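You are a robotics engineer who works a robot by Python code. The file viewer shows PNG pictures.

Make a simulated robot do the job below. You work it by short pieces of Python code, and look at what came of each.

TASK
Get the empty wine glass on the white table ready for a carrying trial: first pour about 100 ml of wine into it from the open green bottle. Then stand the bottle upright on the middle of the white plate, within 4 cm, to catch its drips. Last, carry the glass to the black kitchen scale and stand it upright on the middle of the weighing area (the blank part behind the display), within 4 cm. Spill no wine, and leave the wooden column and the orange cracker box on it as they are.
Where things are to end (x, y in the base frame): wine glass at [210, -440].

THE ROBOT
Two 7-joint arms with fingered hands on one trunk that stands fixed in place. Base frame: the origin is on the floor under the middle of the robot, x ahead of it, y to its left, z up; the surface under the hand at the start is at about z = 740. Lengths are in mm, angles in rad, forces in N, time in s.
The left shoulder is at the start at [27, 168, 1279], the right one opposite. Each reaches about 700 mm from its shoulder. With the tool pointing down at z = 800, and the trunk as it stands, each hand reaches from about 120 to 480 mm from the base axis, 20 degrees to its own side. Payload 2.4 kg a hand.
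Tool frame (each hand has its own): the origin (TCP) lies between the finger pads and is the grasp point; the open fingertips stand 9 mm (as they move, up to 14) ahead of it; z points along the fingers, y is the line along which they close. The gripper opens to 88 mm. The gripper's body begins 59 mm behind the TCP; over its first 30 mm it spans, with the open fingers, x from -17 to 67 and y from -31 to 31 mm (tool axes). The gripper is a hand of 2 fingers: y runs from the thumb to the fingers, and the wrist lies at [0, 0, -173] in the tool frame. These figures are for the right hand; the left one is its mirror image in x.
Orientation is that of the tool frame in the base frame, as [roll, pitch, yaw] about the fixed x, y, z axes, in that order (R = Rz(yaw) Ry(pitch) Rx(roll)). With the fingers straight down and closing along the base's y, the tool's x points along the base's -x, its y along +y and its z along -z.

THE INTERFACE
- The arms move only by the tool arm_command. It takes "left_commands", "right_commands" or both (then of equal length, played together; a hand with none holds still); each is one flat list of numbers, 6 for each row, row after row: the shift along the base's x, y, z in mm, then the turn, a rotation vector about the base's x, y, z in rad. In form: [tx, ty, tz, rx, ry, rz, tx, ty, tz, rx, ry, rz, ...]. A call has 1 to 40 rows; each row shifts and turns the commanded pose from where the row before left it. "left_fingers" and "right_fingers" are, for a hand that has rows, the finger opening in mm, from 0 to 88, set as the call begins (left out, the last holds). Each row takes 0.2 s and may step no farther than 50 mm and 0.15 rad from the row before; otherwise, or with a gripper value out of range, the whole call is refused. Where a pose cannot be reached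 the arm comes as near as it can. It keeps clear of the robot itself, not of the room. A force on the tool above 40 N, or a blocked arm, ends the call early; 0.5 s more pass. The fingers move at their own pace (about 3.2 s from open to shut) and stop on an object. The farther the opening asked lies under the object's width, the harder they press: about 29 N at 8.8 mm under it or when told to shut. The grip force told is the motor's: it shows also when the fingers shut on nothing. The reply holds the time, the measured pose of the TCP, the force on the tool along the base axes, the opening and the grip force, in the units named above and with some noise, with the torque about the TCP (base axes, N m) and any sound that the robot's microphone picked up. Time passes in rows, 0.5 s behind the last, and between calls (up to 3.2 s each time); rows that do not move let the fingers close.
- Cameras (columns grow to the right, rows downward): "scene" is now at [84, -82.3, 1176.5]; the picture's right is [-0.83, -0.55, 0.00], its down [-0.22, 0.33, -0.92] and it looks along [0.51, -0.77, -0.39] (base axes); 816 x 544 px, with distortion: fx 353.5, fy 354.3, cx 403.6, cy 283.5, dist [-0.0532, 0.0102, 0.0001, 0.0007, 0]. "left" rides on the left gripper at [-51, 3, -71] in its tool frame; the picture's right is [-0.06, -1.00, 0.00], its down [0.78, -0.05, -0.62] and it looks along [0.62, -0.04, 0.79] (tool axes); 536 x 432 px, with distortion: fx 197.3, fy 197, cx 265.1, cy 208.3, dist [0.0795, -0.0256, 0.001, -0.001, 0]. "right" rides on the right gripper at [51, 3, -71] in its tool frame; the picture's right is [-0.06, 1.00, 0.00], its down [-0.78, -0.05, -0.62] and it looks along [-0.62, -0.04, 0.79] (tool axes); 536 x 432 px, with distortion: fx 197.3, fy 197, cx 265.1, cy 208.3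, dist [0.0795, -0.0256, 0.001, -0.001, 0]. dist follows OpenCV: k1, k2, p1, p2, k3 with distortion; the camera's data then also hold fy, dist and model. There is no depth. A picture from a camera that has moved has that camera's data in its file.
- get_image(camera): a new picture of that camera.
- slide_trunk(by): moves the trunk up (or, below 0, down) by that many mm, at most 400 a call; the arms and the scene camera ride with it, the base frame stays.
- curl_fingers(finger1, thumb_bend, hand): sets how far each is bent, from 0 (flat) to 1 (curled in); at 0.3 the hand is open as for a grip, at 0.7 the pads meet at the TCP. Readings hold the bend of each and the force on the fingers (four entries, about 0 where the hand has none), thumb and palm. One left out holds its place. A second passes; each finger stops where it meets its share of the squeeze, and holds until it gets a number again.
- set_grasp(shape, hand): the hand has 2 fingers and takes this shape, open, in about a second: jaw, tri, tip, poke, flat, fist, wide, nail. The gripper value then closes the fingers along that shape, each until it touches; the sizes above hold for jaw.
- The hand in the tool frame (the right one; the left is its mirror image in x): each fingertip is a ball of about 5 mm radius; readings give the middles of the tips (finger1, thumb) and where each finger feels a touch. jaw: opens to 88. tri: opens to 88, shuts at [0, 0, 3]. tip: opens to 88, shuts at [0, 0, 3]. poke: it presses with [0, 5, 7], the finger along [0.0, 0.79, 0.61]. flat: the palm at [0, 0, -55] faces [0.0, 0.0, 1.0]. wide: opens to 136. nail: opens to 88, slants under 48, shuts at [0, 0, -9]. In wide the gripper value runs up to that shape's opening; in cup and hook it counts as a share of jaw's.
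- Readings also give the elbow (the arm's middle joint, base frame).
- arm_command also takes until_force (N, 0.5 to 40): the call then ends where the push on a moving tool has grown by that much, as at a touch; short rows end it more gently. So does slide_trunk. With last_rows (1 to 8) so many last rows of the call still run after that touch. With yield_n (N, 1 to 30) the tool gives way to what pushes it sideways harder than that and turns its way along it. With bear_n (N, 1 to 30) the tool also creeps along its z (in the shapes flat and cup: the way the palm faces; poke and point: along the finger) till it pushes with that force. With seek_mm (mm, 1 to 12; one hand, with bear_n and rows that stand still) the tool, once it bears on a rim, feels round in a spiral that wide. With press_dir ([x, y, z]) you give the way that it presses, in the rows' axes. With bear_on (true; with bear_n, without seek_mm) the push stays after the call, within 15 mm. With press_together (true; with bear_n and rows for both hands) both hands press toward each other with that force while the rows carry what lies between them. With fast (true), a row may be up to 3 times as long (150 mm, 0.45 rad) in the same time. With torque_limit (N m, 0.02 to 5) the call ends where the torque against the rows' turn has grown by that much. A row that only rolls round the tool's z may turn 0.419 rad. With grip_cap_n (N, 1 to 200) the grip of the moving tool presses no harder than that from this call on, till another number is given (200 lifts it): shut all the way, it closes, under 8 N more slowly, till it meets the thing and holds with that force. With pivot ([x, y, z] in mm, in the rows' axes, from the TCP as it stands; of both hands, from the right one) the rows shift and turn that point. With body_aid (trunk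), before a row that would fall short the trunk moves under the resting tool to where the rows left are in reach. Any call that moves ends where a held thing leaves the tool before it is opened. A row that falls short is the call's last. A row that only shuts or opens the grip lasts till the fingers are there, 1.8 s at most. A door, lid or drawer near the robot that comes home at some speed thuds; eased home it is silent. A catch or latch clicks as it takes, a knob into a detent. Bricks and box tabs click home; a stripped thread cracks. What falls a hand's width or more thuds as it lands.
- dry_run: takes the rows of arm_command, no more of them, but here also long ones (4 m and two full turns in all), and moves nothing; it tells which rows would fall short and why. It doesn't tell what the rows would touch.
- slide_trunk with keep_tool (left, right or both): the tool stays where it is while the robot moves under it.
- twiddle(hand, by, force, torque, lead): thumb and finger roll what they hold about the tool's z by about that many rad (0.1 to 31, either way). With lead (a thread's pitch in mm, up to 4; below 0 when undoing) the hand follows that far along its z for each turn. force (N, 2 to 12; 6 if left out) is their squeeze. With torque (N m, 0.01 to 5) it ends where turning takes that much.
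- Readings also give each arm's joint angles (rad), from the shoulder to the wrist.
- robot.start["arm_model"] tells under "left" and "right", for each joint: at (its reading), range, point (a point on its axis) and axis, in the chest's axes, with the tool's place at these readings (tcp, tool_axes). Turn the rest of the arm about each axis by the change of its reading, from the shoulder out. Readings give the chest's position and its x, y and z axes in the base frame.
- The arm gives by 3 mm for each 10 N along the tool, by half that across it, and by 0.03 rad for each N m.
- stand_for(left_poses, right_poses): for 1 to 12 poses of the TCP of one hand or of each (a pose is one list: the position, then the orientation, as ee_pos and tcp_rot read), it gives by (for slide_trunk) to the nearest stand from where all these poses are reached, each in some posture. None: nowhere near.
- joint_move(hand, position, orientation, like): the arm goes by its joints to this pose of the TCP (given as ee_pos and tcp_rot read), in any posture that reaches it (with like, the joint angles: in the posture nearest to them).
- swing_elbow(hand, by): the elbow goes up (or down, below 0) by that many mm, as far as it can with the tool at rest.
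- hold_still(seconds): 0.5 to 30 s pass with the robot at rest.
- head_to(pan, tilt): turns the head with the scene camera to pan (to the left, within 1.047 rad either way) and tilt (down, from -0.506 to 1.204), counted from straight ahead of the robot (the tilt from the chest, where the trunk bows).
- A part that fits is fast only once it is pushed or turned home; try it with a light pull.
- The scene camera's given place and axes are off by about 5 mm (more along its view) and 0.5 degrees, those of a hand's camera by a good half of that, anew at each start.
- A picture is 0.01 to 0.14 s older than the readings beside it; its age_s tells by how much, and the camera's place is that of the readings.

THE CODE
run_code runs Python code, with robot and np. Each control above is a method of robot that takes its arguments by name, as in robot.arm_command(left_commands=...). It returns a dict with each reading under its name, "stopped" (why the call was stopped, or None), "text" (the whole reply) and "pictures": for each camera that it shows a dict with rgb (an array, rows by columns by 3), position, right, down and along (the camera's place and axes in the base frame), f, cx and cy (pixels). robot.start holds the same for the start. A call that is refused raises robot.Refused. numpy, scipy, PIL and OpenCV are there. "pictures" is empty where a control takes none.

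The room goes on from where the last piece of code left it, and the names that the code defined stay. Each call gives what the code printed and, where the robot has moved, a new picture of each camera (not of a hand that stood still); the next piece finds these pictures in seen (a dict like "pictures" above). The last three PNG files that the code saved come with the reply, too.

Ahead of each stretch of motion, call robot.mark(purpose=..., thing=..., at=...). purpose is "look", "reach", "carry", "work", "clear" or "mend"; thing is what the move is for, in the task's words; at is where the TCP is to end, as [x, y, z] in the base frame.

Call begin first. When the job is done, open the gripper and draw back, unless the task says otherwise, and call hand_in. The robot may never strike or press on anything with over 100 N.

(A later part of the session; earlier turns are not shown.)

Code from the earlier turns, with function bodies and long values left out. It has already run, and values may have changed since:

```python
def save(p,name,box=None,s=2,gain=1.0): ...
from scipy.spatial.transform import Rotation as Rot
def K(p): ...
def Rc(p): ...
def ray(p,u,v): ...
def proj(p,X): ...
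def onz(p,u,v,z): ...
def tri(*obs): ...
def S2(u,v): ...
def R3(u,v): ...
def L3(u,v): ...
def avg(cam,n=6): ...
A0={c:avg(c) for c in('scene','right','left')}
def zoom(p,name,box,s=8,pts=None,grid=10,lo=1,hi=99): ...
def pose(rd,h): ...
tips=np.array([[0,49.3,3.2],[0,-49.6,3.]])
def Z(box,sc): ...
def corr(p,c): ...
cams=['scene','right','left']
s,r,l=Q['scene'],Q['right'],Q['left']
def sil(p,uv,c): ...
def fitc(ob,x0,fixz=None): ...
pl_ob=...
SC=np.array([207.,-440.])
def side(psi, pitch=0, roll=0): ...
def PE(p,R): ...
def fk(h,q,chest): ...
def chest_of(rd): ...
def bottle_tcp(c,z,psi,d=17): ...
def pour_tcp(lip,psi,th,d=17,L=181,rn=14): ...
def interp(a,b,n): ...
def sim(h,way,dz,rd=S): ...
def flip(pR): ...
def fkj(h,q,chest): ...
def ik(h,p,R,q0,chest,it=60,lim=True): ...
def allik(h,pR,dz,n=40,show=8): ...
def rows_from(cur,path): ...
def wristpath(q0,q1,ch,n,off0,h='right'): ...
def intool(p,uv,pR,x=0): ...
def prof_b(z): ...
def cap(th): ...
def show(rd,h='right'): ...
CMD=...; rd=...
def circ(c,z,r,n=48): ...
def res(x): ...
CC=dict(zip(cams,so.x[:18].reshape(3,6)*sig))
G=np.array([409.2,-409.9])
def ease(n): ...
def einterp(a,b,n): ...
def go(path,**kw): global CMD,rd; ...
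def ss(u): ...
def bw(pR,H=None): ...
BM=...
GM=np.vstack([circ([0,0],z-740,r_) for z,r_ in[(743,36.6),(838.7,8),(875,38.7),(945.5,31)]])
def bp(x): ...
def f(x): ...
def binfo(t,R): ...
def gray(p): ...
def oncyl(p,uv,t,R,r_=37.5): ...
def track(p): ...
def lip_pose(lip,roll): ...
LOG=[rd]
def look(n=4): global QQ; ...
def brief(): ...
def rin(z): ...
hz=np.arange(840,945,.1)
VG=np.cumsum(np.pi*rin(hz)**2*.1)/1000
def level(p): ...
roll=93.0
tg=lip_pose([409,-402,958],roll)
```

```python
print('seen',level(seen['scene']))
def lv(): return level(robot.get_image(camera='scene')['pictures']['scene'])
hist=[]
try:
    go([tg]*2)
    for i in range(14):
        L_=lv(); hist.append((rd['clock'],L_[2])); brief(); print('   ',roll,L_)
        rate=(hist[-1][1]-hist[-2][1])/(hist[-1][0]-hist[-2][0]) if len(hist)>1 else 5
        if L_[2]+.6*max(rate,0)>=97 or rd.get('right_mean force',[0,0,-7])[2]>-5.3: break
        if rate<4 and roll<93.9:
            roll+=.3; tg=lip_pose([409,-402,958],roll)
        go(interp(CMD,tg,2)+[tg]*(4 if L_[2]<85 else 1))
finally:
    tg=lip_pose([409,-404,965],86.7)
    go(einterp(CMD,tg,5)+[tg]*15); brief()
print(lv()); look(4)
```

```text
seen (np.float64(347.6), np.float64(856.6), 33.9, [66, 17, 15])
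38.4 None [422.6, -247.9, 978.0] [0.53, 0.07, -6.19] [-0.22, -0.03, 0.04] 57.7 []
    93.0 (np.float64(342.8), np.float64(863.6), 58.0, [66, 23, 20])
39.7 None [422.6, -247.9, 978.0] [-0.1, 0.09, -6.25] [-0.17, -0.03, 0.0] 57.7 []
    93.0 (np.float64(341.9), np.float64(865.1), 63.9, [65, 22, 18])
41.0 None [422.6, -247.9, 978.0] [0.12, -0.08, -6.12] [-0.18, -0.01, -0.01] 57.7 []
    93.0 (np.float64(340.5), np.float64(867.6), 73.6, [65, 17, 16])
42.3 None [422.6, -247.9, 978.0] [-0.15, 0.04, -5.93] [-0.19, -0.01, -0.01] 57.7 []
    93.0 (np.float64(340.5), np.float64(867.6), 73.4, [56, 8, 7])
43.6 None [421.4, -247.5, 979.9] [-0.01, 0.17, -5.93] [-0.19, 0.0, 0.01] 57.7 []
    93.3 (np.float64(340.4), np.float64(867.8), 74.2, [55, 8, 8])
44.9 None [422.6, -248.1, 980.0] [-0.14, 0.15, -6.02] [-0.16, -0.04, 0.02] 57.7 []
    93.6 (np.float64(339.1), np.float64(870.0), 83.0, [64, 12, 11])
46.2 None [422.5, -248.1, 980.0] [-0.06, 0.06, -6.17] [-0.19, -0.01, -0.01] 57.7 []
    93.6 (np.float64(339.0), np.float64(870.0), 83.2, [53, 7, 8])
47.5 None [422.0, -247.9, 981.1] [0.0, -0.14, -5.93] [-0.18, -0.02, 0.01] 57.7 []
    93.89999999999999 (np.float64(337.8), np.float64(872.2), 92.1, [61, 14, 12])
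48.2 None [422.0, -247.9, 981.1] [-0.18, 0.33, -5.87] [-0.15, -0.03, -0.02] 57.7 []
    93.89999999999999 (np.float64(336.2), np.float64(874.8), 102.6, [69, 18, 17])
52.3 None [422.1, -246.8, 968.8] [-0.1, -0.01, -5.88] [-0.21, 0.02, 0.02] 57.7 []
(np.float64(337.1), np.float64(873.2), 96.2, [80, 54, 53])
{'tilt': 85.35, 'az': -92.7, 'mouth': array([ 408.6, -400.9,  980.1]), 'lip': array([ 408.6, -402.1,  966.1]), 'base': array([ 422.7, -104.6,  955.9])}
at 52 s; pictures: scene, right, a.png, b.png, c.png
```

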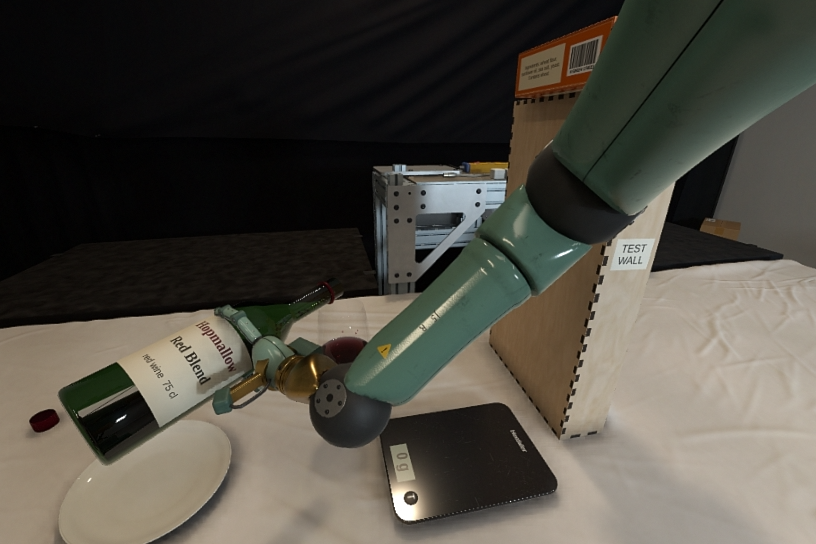

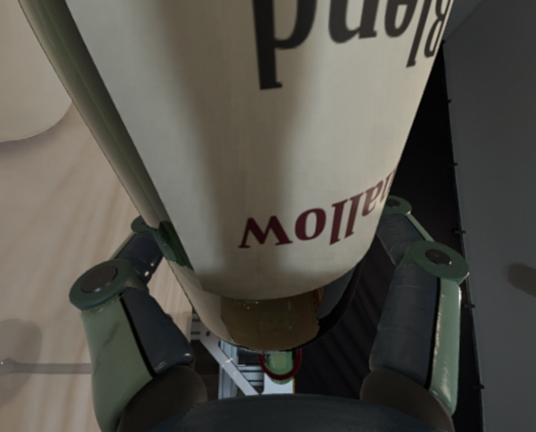

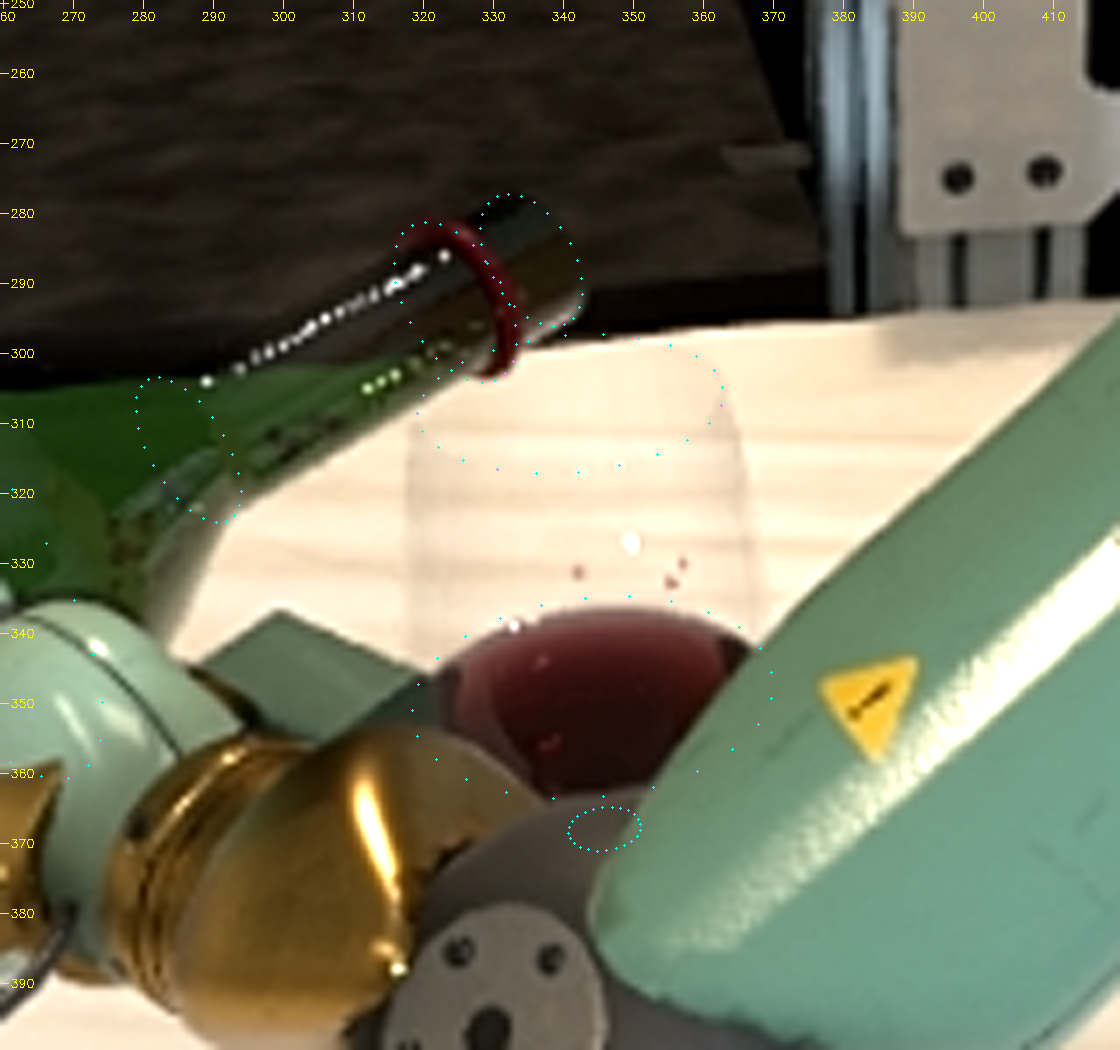

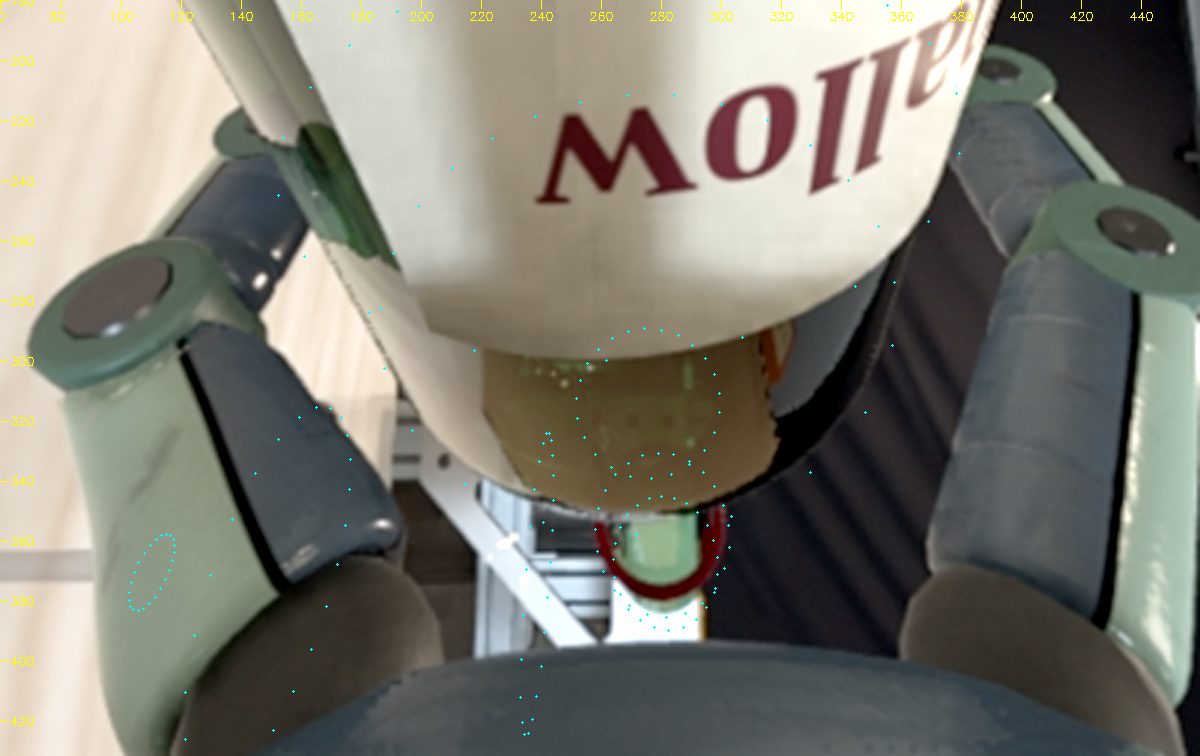

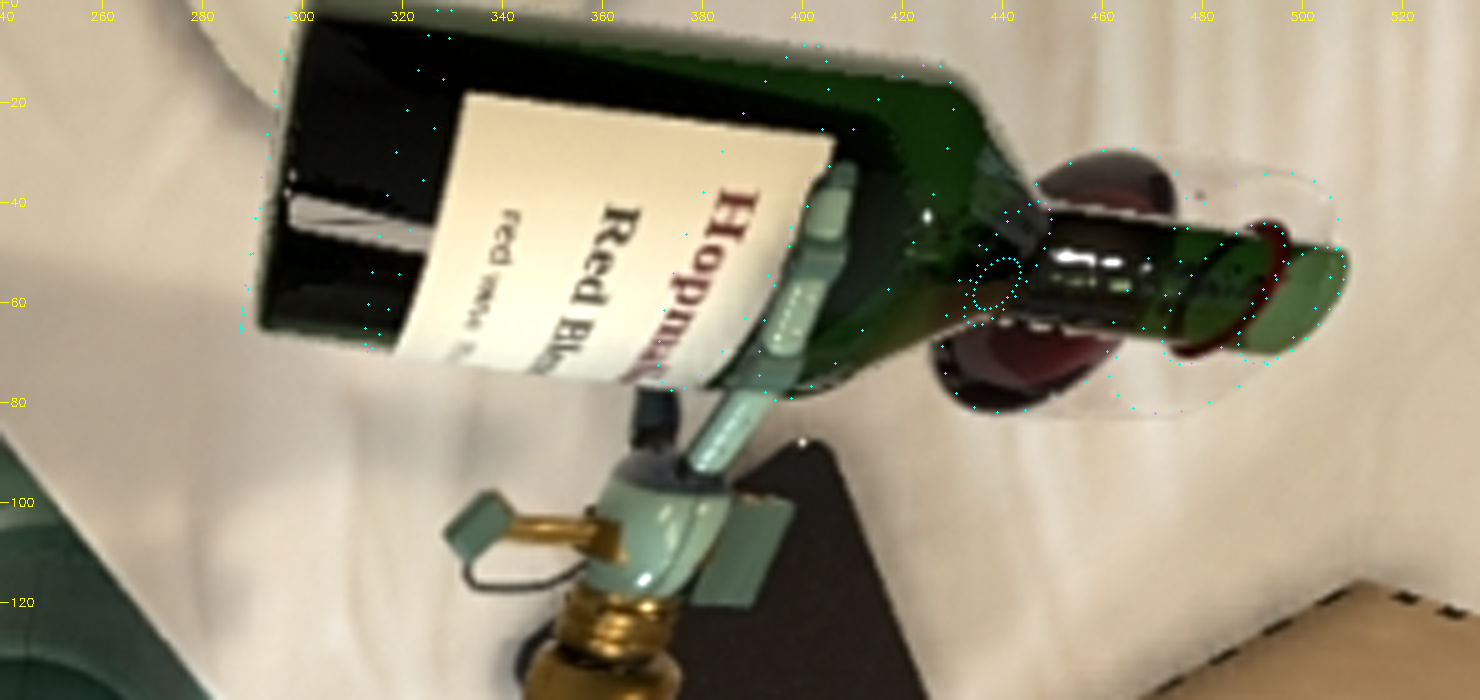

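```python
Q={c:corr(A0[c],CC[c]) for c in cams}; mp={id(s):Q['scene'],id(r):Q['right'],id(l):Q['left']}
plfit=fitc([(mp[id(p)],uv) for p,uv in pl_ob],[542,-161,760,100]); print(plfit); PL=plfit[0][:2]
HB=track(QQ['right'])
def upright(c,zb,psi=0):
    R=side(psi); a=R@HB[1][:,2]; v=np.cross(a,[0,0,1]); R=Rot.from_rotvec(v).as_matrix()@R
    return np.r_[c,zb]-R@HB[0],R
tg=upright(PL,872); print(tg)
a=CMD; rv=Rot.from_matrix(tg[1]@a[1].T).as_rotvec(); path=[]
for u in np.linspace(0,1,27)[1:]:
    p=a[0].copy(); p[2]+=(tg[0][2]-p[2])*ss(u/.8); p[:2]+=(tg[0]-a[0])[:2]*ss((u-.2)/.8)
    path.append((p,Rot.from_rotvec(rv*ss(u/.9)).as_matrix()@a[1]))
up=lambda x:(x[0]+[0,0,100],x[1])
rest=[up(x) for x in[upright(PL,740),bottle_tcp(PL,890,0,-80),bottle_tcp(G,878,-35,-85),bottle_tcp(G,878,-35,2),bottle_tcp(G,925,-35,2),bottle_tcp(SC,925,-50,2),bottle_tcp(SC,895,-50,2),bottle_tcp(SC,897,-50,-80)]]
t=robot.dry_run(right_commands=rows_from(CMD,path+rest))['text']; print(t)
if t.startswith('every'):
    robot.mark(purpose='carry',thing='green bottle',at=upright(PL,746)[0].tolist())
    go(path+[tg]*4); show(rd)
```

```text
(array([ 542.644, -161.976,  760.628,  100.215]), np.float64(3.1770660766606227))
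in-hand shift [-0.28 -2.11 -0.73] deg [0.63 0.32 0.43] res 0.1
(array([ 548.805, -160.758, 1014.73 ]), array([[-0.047,  0.001,  0.999],
       [ 0.023,  1.   ,  0.001],
       [-0.999,  0.023, -0.047]]))
every row is in reach
right fingertips at the last pose, as now bent (base frame): [[182.0, -358.0, 998.0], [123.0, -405.0, 998.0]]
t 59.0 stopped None
clock: 59.0
right_ee_pos: [548.7, -159.8, 1015.9]
right_tcp_rot: [2.573, 1.517, 2.569]
right_ft_force: [0.2, -0.3, -6.0]
right_mean force: [-0.15, 0.18, -5.87]
right_moment: [-0.01, -0.02, 0.02]
right_gripper_width: 56.8
right_grip_force: 29.0
right_shape: jaw
right_bend: [0.42, 0.45]
right_finger forces: [28.6, 0.1, 0.0, 0.0, 28.6, 0.1]
right_fingertips: [[0.5, 36.1, 2.2], [-0.3, -39.6, 0.6]]
right_touch: [[0.3, 34.1, 3.1], [-0.1, -37.6, 1.9]]
right_joint angles: [1.025, 0.665, -1.667, 1.443, -0.738, -0.974, 0.592]
right_elbow: [219.9, -314.1, 1151.4]
right joints allow a turn about the tool's z of: [5.585, -4.014]
trunk travel left (down, up): [-508.0, 342.0]
chest position: [12.4, -1.5, 1279.0]
chest axes: [[0.9995, 0.0, -0.0322], [0.0, 1.0, 0.0013], [0.0322, -0.0013, 0.9995]]
head pan, tilt: [-0.988, 0.4]
at 59 s; pictures: scene, right
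```

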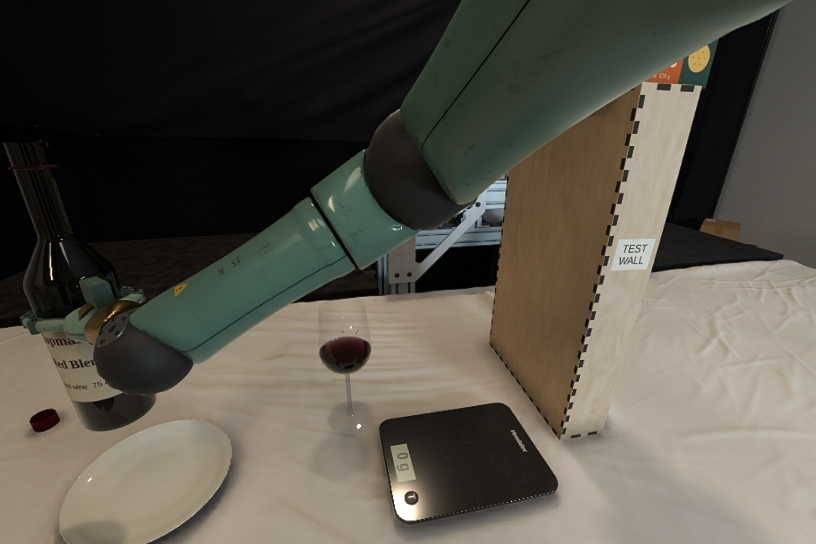

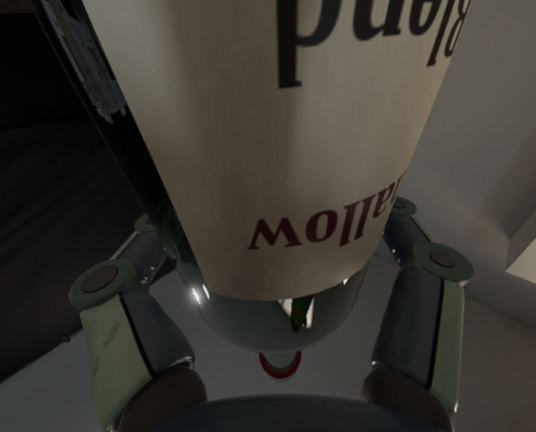

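```python
Q4={c:corr(avg(c,5),CC[c]) for c in cams}
HB=track(Q4['right']); t,R=bw(pose(rd,'right')); print(binfo(t,R))
Wm=np.vstack([circ(G,z,rin(z),36) for z in(873.2,852)])
zoom(Q4['scene'],'a.png',(305,325,385,385),14,pts=proj(Q4['scene'],Wm))
zoom(Q4['left'],'b.png',(410,20,490,95),12,pts=proj(Q4['left'],Wm))
q=dict(Q4['scene']); q['f32']=255*(q['f32']/255)**.6
zoom(q,'c.png',(0,120,280,544),3,pts=proj(q,np.vstack([t+BM@R.T,circ(PL,746,37)])),grid=20)
```

```text
in-hand shift [ 0.16 -0.51 -1.02] deg [0.31 0.86 1.05] res 0.15
{'tilt': 1.08, 'az': -65.5, 'mouth': array([ 543.5, -162.1, 1170.4]), 'lip': array([ 549.3, -174.8, 1170.2]), 'base': array([ 541.1, -157. ,  872.8])}
at 59 s; pictures: a.png, b.png, c.png
```

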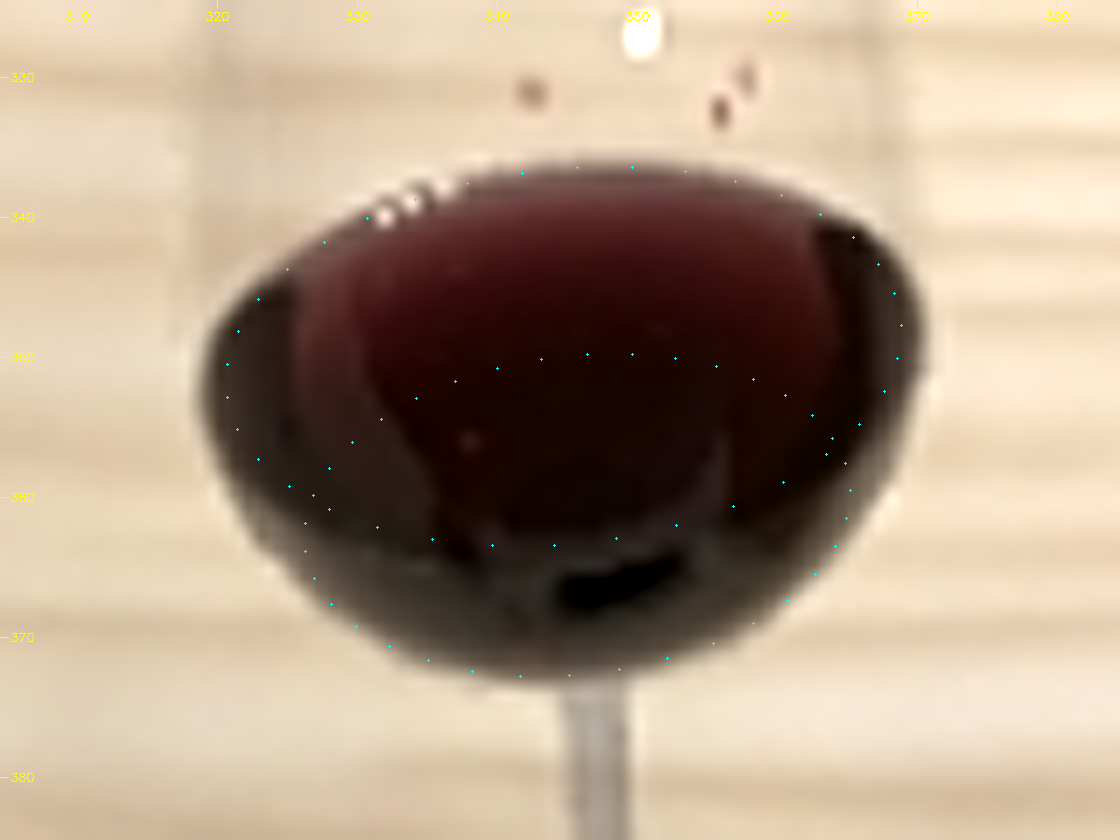

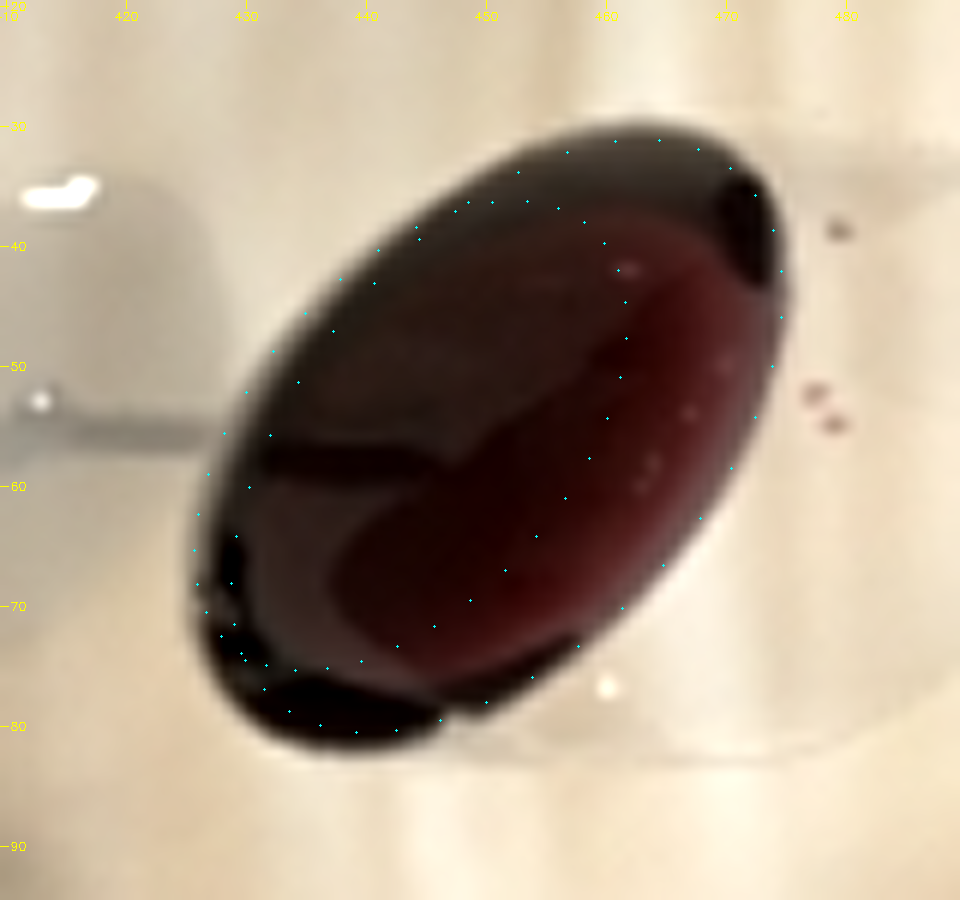

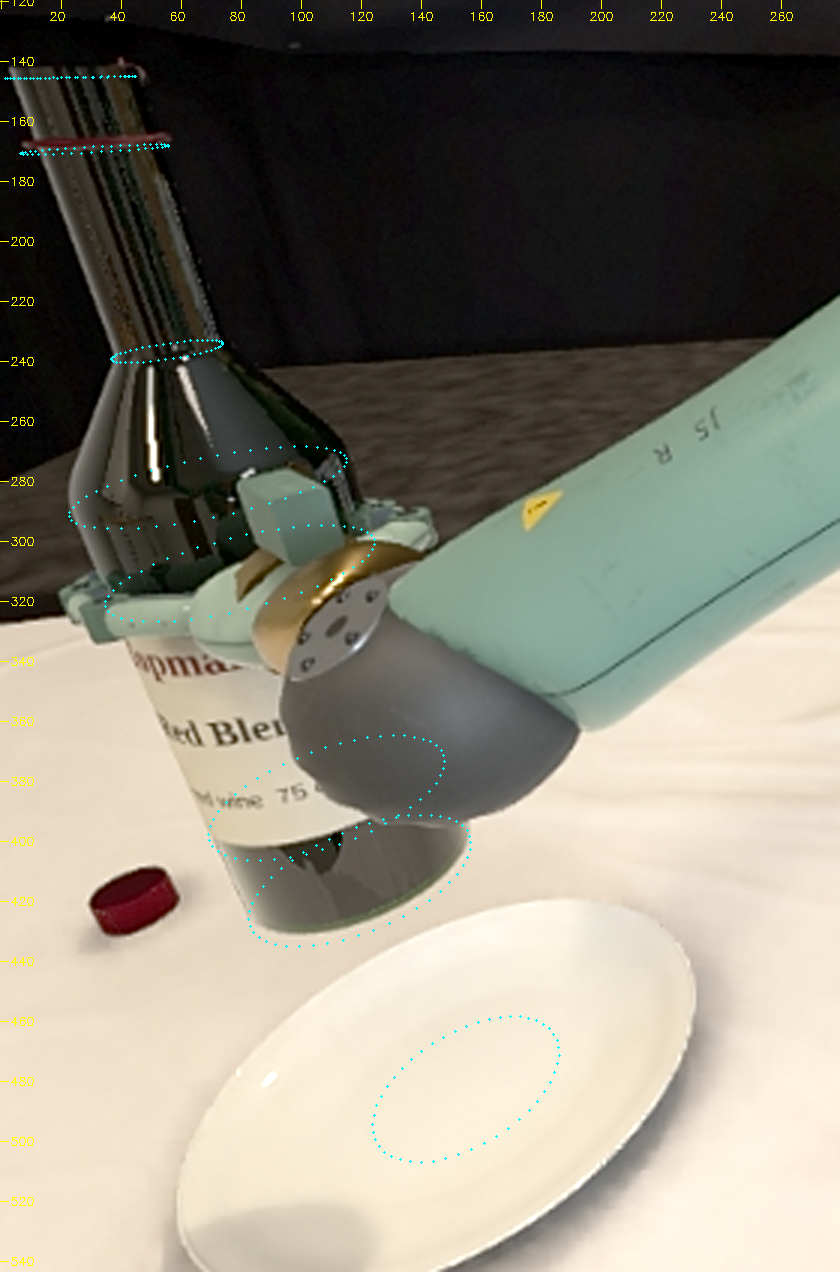

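```python
rd=robot.slide_trunk(by=-100); show(rd)
p,R_=pose(rd,'right'); print(p-CMD[0],Rot.from_matrix(R_@CMD[1].T).as_rotvec())
CMD=(p,R_)
if not rd['stopped'] and np.linalg.norm(p-[548.7,-160,916])<12:
    t1=upright(PL,756); t2=upright(PL,735)
    go(einterp(CMD,t1,5)+interp(t1,t2,13),until_force=3.5); show(rd); print(binfo(*bw(pose(rd,'right'))))
```

```text
t 60.8 stopped None
clock: 60.8
right_ee_pos: [546.5, -159.4, 914.4]
right_tcp_rot: [2.568, 1.519, 2.565]
right_ft_force: [0.4, 0.5, -6.0]
right_moment: [-0.02, -0.02, 0.02]
right_gripper_width: 56.8
right_grip_force: 29.3
right_shape: jaw
right_bend: [0.42, 0.45]
right_finger forces: [28.5, 0.1, 0.0, 0.1, 28.7, 0.1]
right_fingertips: [[0.5, 36.1, 2.2], [-0.3, -39.6, 0.6]]
right_touch: [[0.6, 34.6, 3.0], [0.4, -37.3, 0.6]]
right_joint angles: [0.55, 0.553, -0.867, 1.487, -0.925, -0.654, 0.159]
right_elbow: [164.8, -293.6, 971.4]
trunk travel left (down, up): [-408.0, 442.0]
chest position: [20.7, -1.0, 1179.2]
chest axes: [[0.9979, 0.0001, -0.064], [0.0, 1.0, 0.0011], [0.064, -0.0011, 0.9979]]
head pan, tilt: [-0.988, 0.4]
[  -2.305    1.358 -100.33 ] [ 0.005 -0.003 -0.003]
t 64.5 stopped stopped in row 16 (right hand): the force on the tool changed by as much as was asked; the commanded pose now lies on the row's line, as far along as the tool got
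clock: 64.5
right_ee_pos: [549.1, -161.8, 886.7]
right_tcp_rot: [3.002, 1.531, 3.001]
right_ft_force: [-0.1, 0.1, -3.3]
right_moment: [0.03, -0.03, -0.03]
right_gripper_width: 56.8
right_grip_force: 29.2
right_shape: jaw
right_bend: [0.42, 0.45]
right_finger forces: [28.3, 0.0, 0.1, 0.0, 28.6, 0.0]
right_fingertips: [[0.5, 36.1, 2.2], [-0.3, -39.6, 0.6]]
right_touch: [[-0.5, 33.5, 3.7], [0.0, -37.9, 1.0]]
right_joint angles: [0.536, 0.501, -0.864, 1.344, -1.114, -0.606, 0.312]
right_elbow: [162.7, -277.5, 967.0]
right joints allow a turn about the tool's z of: [6.109, -4.014]
trunk travel left (down, up): [-408.0, 442.0]
chest position: [20.5, -0.9, 1179.2]
chest axes: [[0.998, 0.0001, -0.0639], [0.0, 1.0, 0.0011], [0.0639, -0.0011, 0.998]]
head pan, tilt: [-0.988, 0.4]
stopped in row 16 (right hand): the force on the tool changed by as much as was asked; the commanded pose now lies on the row's line, as far along as the tool got
{'tilt': 0.38, 'az': 72.8, 'mouth': array([ 543. , -160.5, 1041.2]), 'lip': array([ 547.1, -147.1, 1041.1]), 'base': array([ 542.4, -162.3,  743.5])}
at 65 s; pictures: scene, right, left
```

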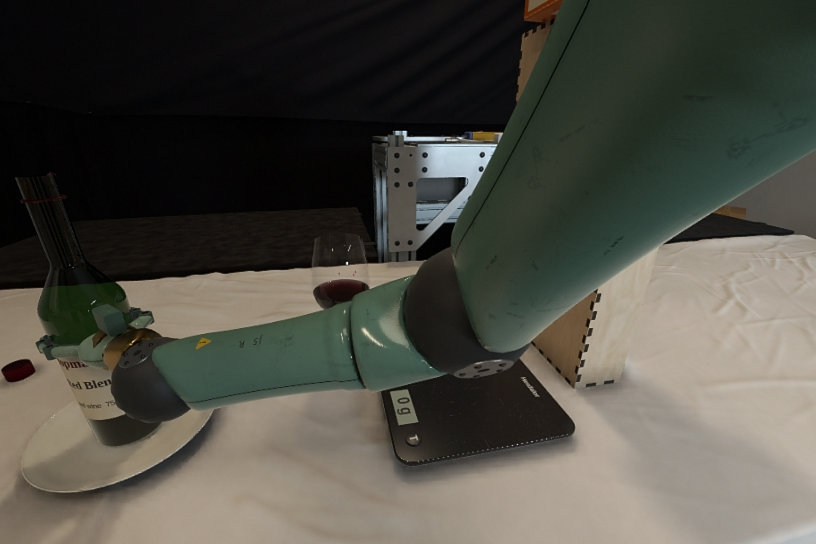

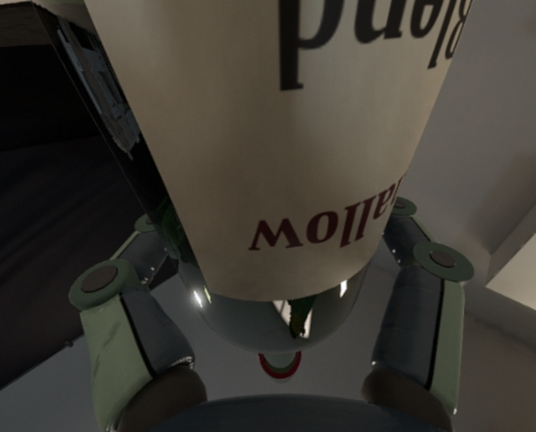

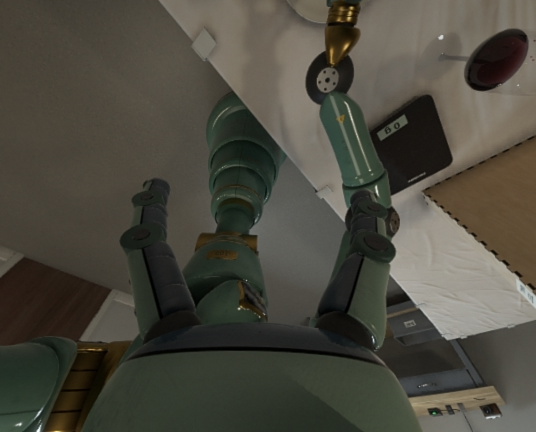

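```python
from scipy.interpolate import CubicSpline
a=(CMD[0]+[0,0,-.6],CMD[1])
preG=bottle_tcp(G,880,-35,-80)
def bez(P,t):
    P=np.array(P,float)
    while len(P)>1: P=P[:-1]*(1-t)+P[1:]*t
    return P[0]
back=(a[0]+[-60,0,0],a[1])
p1_=[(a[0]+[-x,0,0],a[1]) for x in(3,10,21,38,60)]
rv=Rot.from_matrix(preG[1]@a[1].T).as_rotvec()
p2_=[]
for u in np.linspace(0,1,17)[1:]:
    t=.5*ss(u)+.5*(1-(1-u)**2)
    p2_.append((bez([back[0],back[0]+[-90,0,0],preG[0]+[-25,50,0],preG[0]],t),Rot.from_rotvec(rv*ss(u)).as_matrix()@a[1]))
print('clear glass',min(np.linalg.norm((p+R@tp)[:2]-G) for p,R in p2_ for tp in tips)-39-6,'bottle',min(np.linalg.norm((p+R@tp)[:2]-PL) for p,R in p2_ for tp in tips)-37-6)
rest=[bottle_tcp(G,880,-35,-1),bottle_tcp(G,925,-35,-1),bottle_tcp(SC,925,-50,-1),bottle_tcp(SC,893,-50,-1),bottle_tcp(SC,897,-50,-80)]
t=robot.dry_run(right_commands=rows_from(CMD,p1_+p2_+rest))['text']; print(t)
robot.mark(purpose='clear',thing='green bottle',at=back[0].tolist())
go([a]*4,right_fingers=88); show(rd)
```

```text
clear glass 46.26187593951812 bottle 39.68662674714041
every row is in reach
right fingertips at the last pose, as now bent (base frame): [[186.0, -358.0, 897.0], [127.0, -406.0, 897.0]]
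t 66.3 stopped None
clock: 66.3
right_ee_pos: [550.6, -163.8, 884.5]
right_tcp_rot: [3.004, 1.531, 3.003]
right_ft_force: [0.3, -0.2, 0.1]
right_mean force: [0.07, 0.14, -0.25]
right_moment: [-0.03, -0.02, -0.01]
right_gripper_width: 87.0
right_grip_force: 0.1
right_shape: jaw
right_bend: [0.3, 0.31]
right_finger forces: [0.0, 0.0, 0.1, 0.0, 0.0, 0.0]
right_fingertips: [[-0.2, 48.8, 4.2], [-0.2, -49.9, 2.8]]
right_joint angles: [0.536, 0.499, -0.864, 1.333, -1.124, -0.602, 0.325]
right_elbow: [162.7, -277.5, 967.0]
right joints allow a turn about the tool's z of: [6.109, -4.014]
trunk travel left (down, up): [-408.0, 442.0]
chest position: [20.2, -0.8, 1179.2]
chest axes: [[0.998, 0.0001, -0.0635], [0.0, 1.0, 0.0009], [0.0635, -0.0009, 0.998]]
head pan, tilt: [-0.988, 0.4]
at 66 s; pictures: scene, right
```

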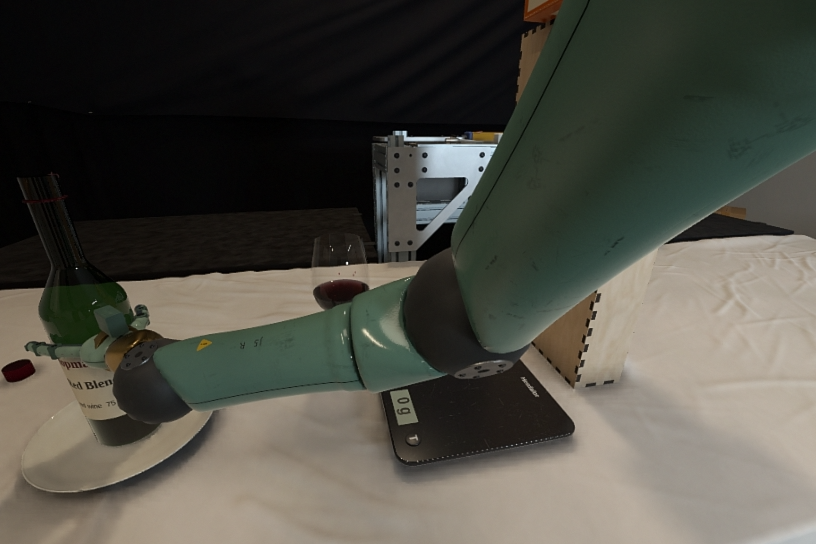

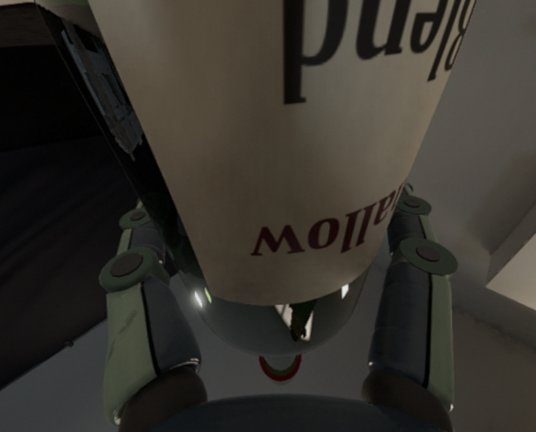

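```python
CMD=pose(rd,'right'); a=CMD
back=(a[0]+[-60,0,0],a[1]); p1_=[(a[0]+[-x,0,0],a[1]) for x in(3,10,21,38,60)]
rv=Rot.from_matrix(preG[1]@a[1].T).as_rotvec(); p2_=[]
for u in np.linspace(0,1,17)[1:]:
    t=.5*ss(u)+.5*(1-(1-u)**2)
    p2_.append((bez([back[0],back[0]+[-90,0,0],preG[0]+[-25,50,0],preG[0]],t),Rot.from_rotvec(rv*ss(u)).as_matrix()@a[1]))
robot.mark(purpose='reach',thing='wine glass',at=bottle_tcp(G,880,-35,-1)[0].tolist())
go(p1_+p2_); show(rd); print(CMD[0])
Q5={c:corr(avg(c,4),CC[c]) for c in cams}
X=np.vstack([GM[48:]+np.r_[G,740],BM+np.r_[PL,746],circ(PL,760.6,100)])
q=dict(Q5['right']); q['f32']=255*(q['f32']/255)**.6
zoom(q,'a.png',(120,0,420,260),5,pts=proj(q,X[:144]),grid=20)
zoom(Q5['scene'],'b.png',(0,160,480,510),3,pts=proj(Q5['scene'],X),grid=20)
```

```text
t 70.9 stopped None
clock: 70.9
right_ee_pos: [345.0, -363.9, 882.1]
right_tcp_rot: [2.543, 1.564, 1.938]
right_ft_force: [0.1, 0.6, -0.1]
right_moment: [0.02, -0.04, -0.03]
right_gripper_width: 87.0
right_grip_force: 0.0
right_shape: jaw
right_bend: [0.3, 0.31]
right_finger forces: [0.1, 0.0, 0.0, 0.0, 0.1, 0.1]
right_fingertips: [[-0.2, 48.8, 4.2], [-0.2, -49.9, 2.8]]
right_joint angles: [-0.162, 0.979, -0.602, 1.885, -1.052, -1.306, 0.478]
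right_elbow: [21.7, -382.5, 1012.8]
right joints allow a turn about the tool's z of: [2.793, -3.665]
trunk travel left (down, up): [-408.0, 442.0]
chest position: [17.6, -1.9, 1178.9]
chest axes: [[0.998, 0.0001, -0.0628], [0.0, 1.0, 0.0015], [0.0628, -0.0015, 0.998]]
head pan, tilt: [-0.988, 0.4]
[ 343.668 -364.014  880.   ]
at 71 s; pictures: scene, right, a.png, b.png
```

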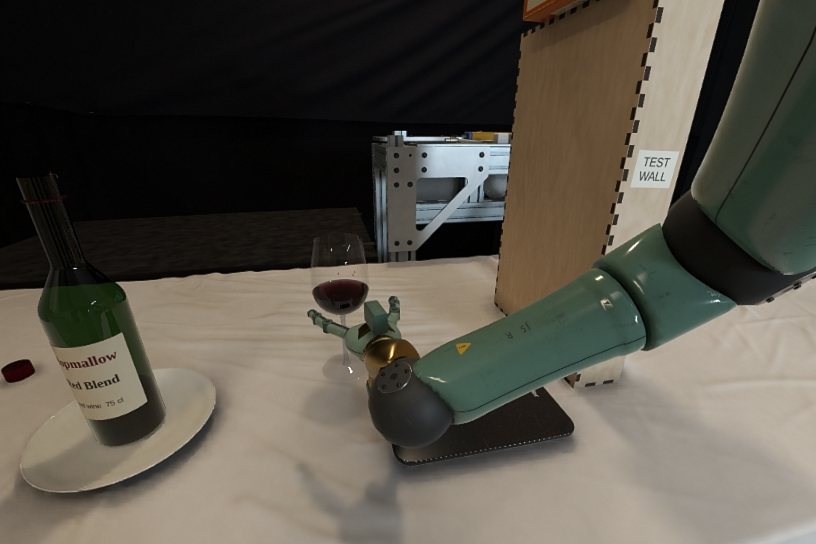

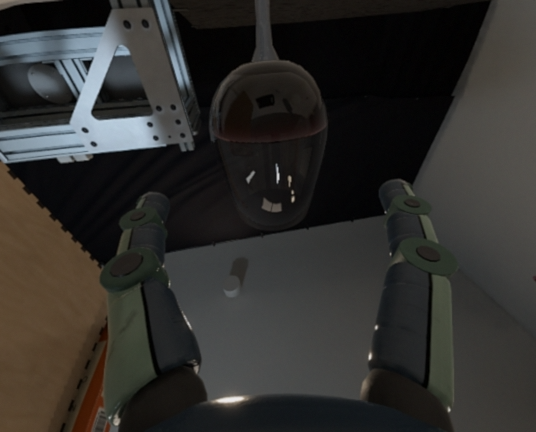

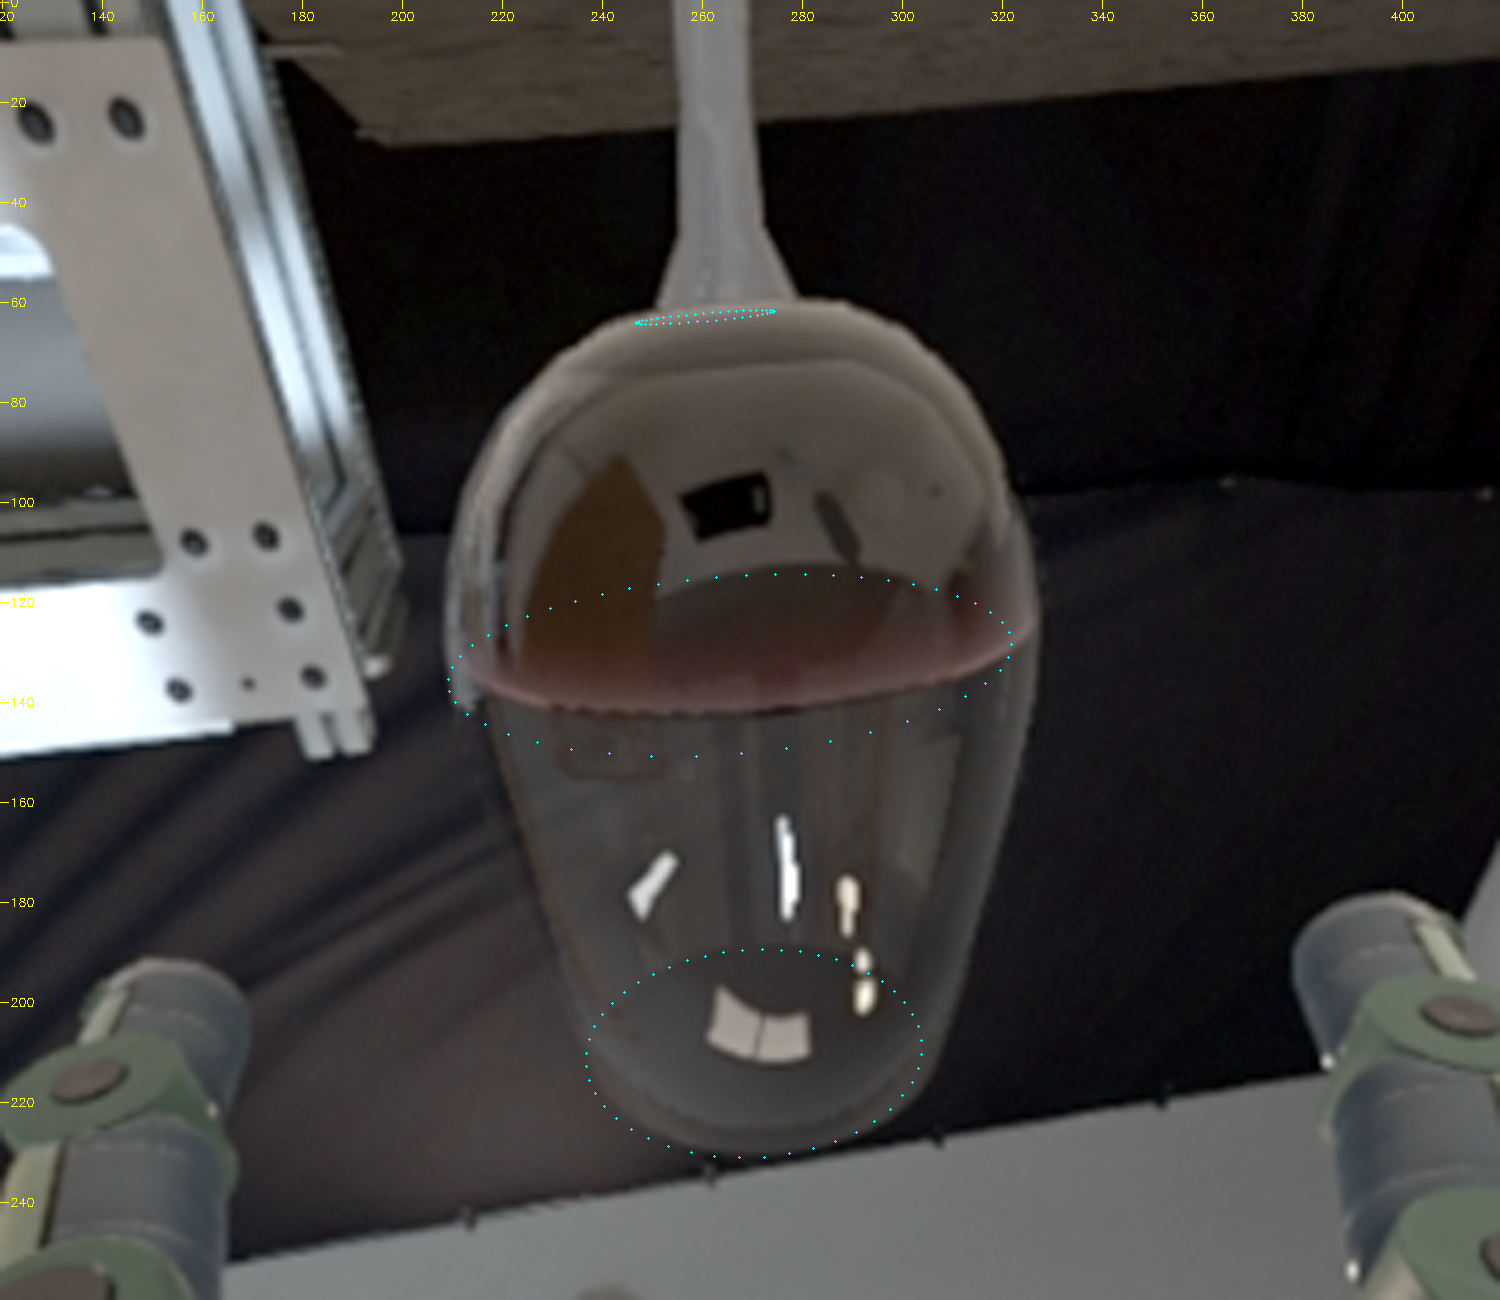

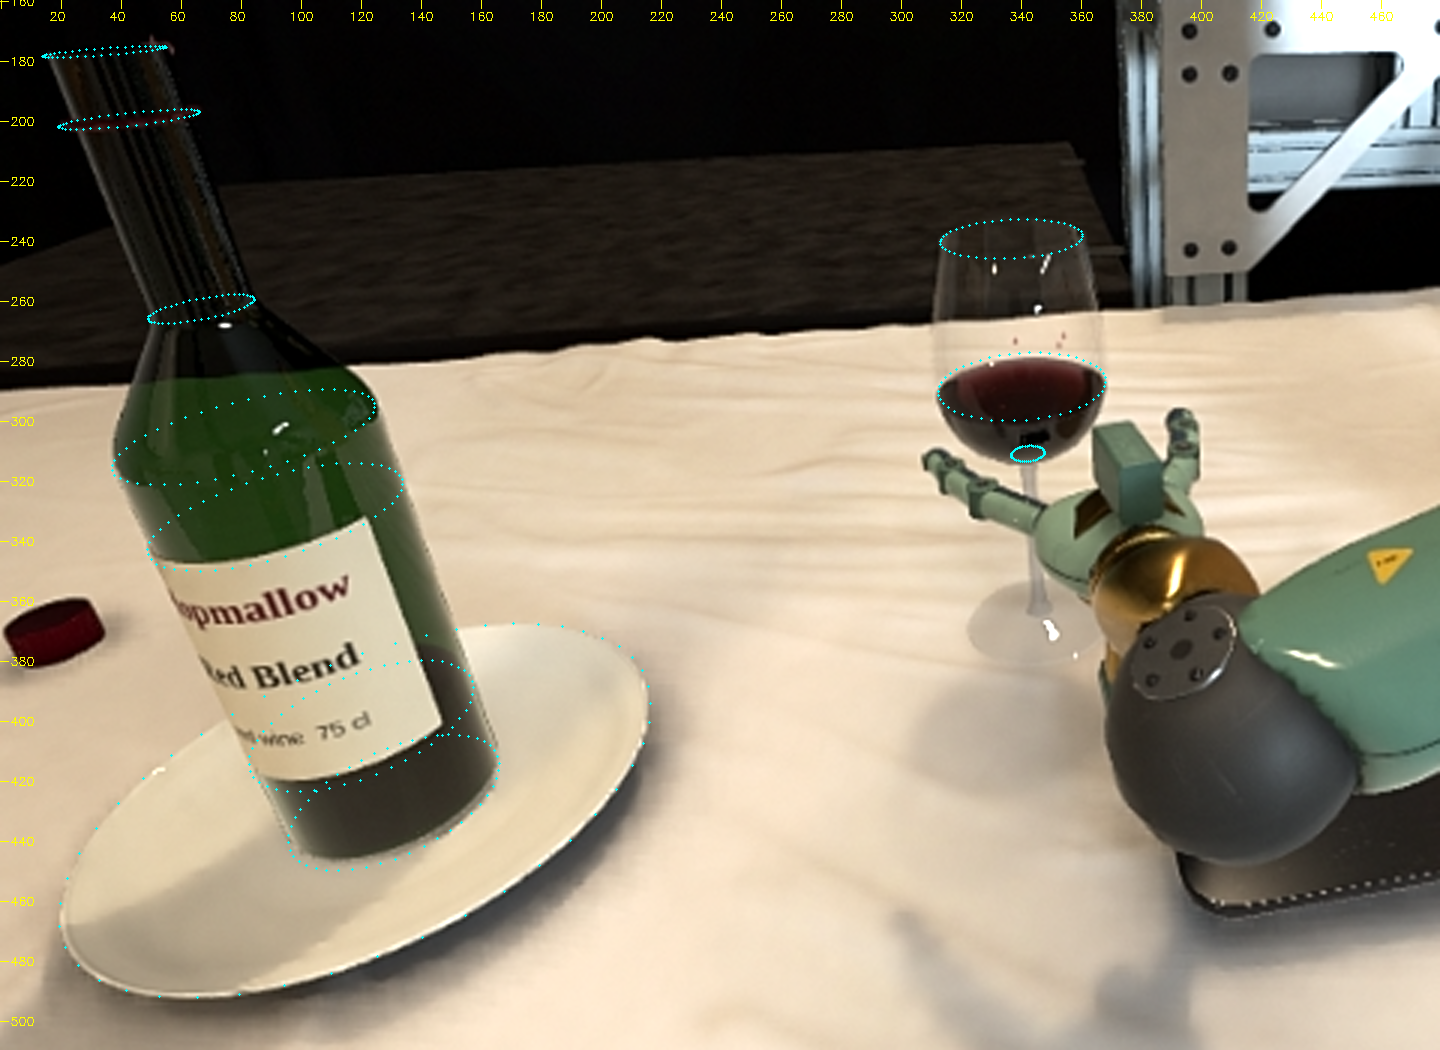

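```python
off=pose(rd,'right')[0]-CMD[0]
rd=robot.set_grasp(shape='wide',hand='right'); print(rd['right_gripper_width'],rd['right_fingertips'],rd['right_ee_pos'])
CMD=(CMD[0]+off,CMD[1])
tg=bottle_tcp(G,879,-35,-1); tg=(tg[0]+1.2*tg[1][:,1],tg[1])
go(einterp(CMD,tg,10),right_fingers=104); show(rd); print(tg[0])
if not rd['stopped'] and max(rd['right_finger forces'])<.6:
    go([tg]*8,right_fingers=60,grip_cap_n=10); show(rd)
```

```text
136.2 [[0.1, 72.2, -11.7], [0.2, -73.9, -13.8]] [344.9, -363.8, 882.0]
t 74.2 stopped None
clock: 74.2
right_ee_pos: [407.4, -406.5, 879.2]
right_tcp_rot: [2.564, 1.563, 1.959]
right_ft_force: [0.4, -0.1, -0.5]
right_moment: [0.03, -0.02, 0.02]
right_gripper_width: 104.0
right_grip_force: 0.0
right_shape: wide
right_bend: [0.19, 0.15]
right_finger forces: [0.0, 0.0, 0.0, 0.0, 0.0, 0.0]
right_fingertips: [[0.1, 56.9, -1.5], [0.5, -58.2, -1.2]]
right_joint angles: [0.042, 0.934, -0.579, 1.62, -1.002, -1.079, 0.508]
right_elbow: [56.1, -377.3, 1007.2]
right joints allow a turn about the tool's z of: [6.283, -3.665]
trunk travel left (down, up): [-408.0, 442.0]
chest position: [17.9, -2.0, 1178.9]
chest axes: [[0.998, 0.0001, -0.063], [0.0, 1.0, 0.0016], [0.063, -0.0016, 0.998]]
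head pan, tilt: [-0.988, 0.4]
[ 409.069 -408.343  879.   ]
t 76.6 stopped None
clock: 76.6
right_ee_pos: [407.1, -406.4, 879.3]
right_tcp_rot: [2.763, 1.565, 2.155]
right_ft_force: [0.4, 0.6, 0.7]
right_mean force: [-0.13, 0.4, 0.4]
right_moment: [-0.08, 0.03, -0.02]
right_gripper_width: 75.5
right_grip_force: 9.7
right_shape: wide
right_bend: [0.4, 0.33]
right_finger forces: [9.1, 0.1, 0.0, 0.1, 9.2, 0.0]
right_fingertips: [[0.0, 38.8, 3.1], [0.7, -47.6, 4.2]]
right_touch: [[0.8, 35.2, 4.4], [-0.6, -43.2, 0.0]]
right_joint angles: [0.042, 0.934, -0.581, 1.62, -1.002, -1.079, 0.506]
right_elbow: [56.1, -377.3, 1007.2]
right joints allow a turn about the tool's z of: [6.283, -3.665]
trunk travel left (down, up): [-408.0, 442.0]
chest position: [17.7, -1.8, 1178.9]
chest axes: [[0.998, 0.0001, -0.0629], [0.0, 1.0, 0.0014], [0.0629, -0.0014, 0.998]]
head pan, tilt: [-0.988, 0.4]
at 77 s; pictures: scene, right
```

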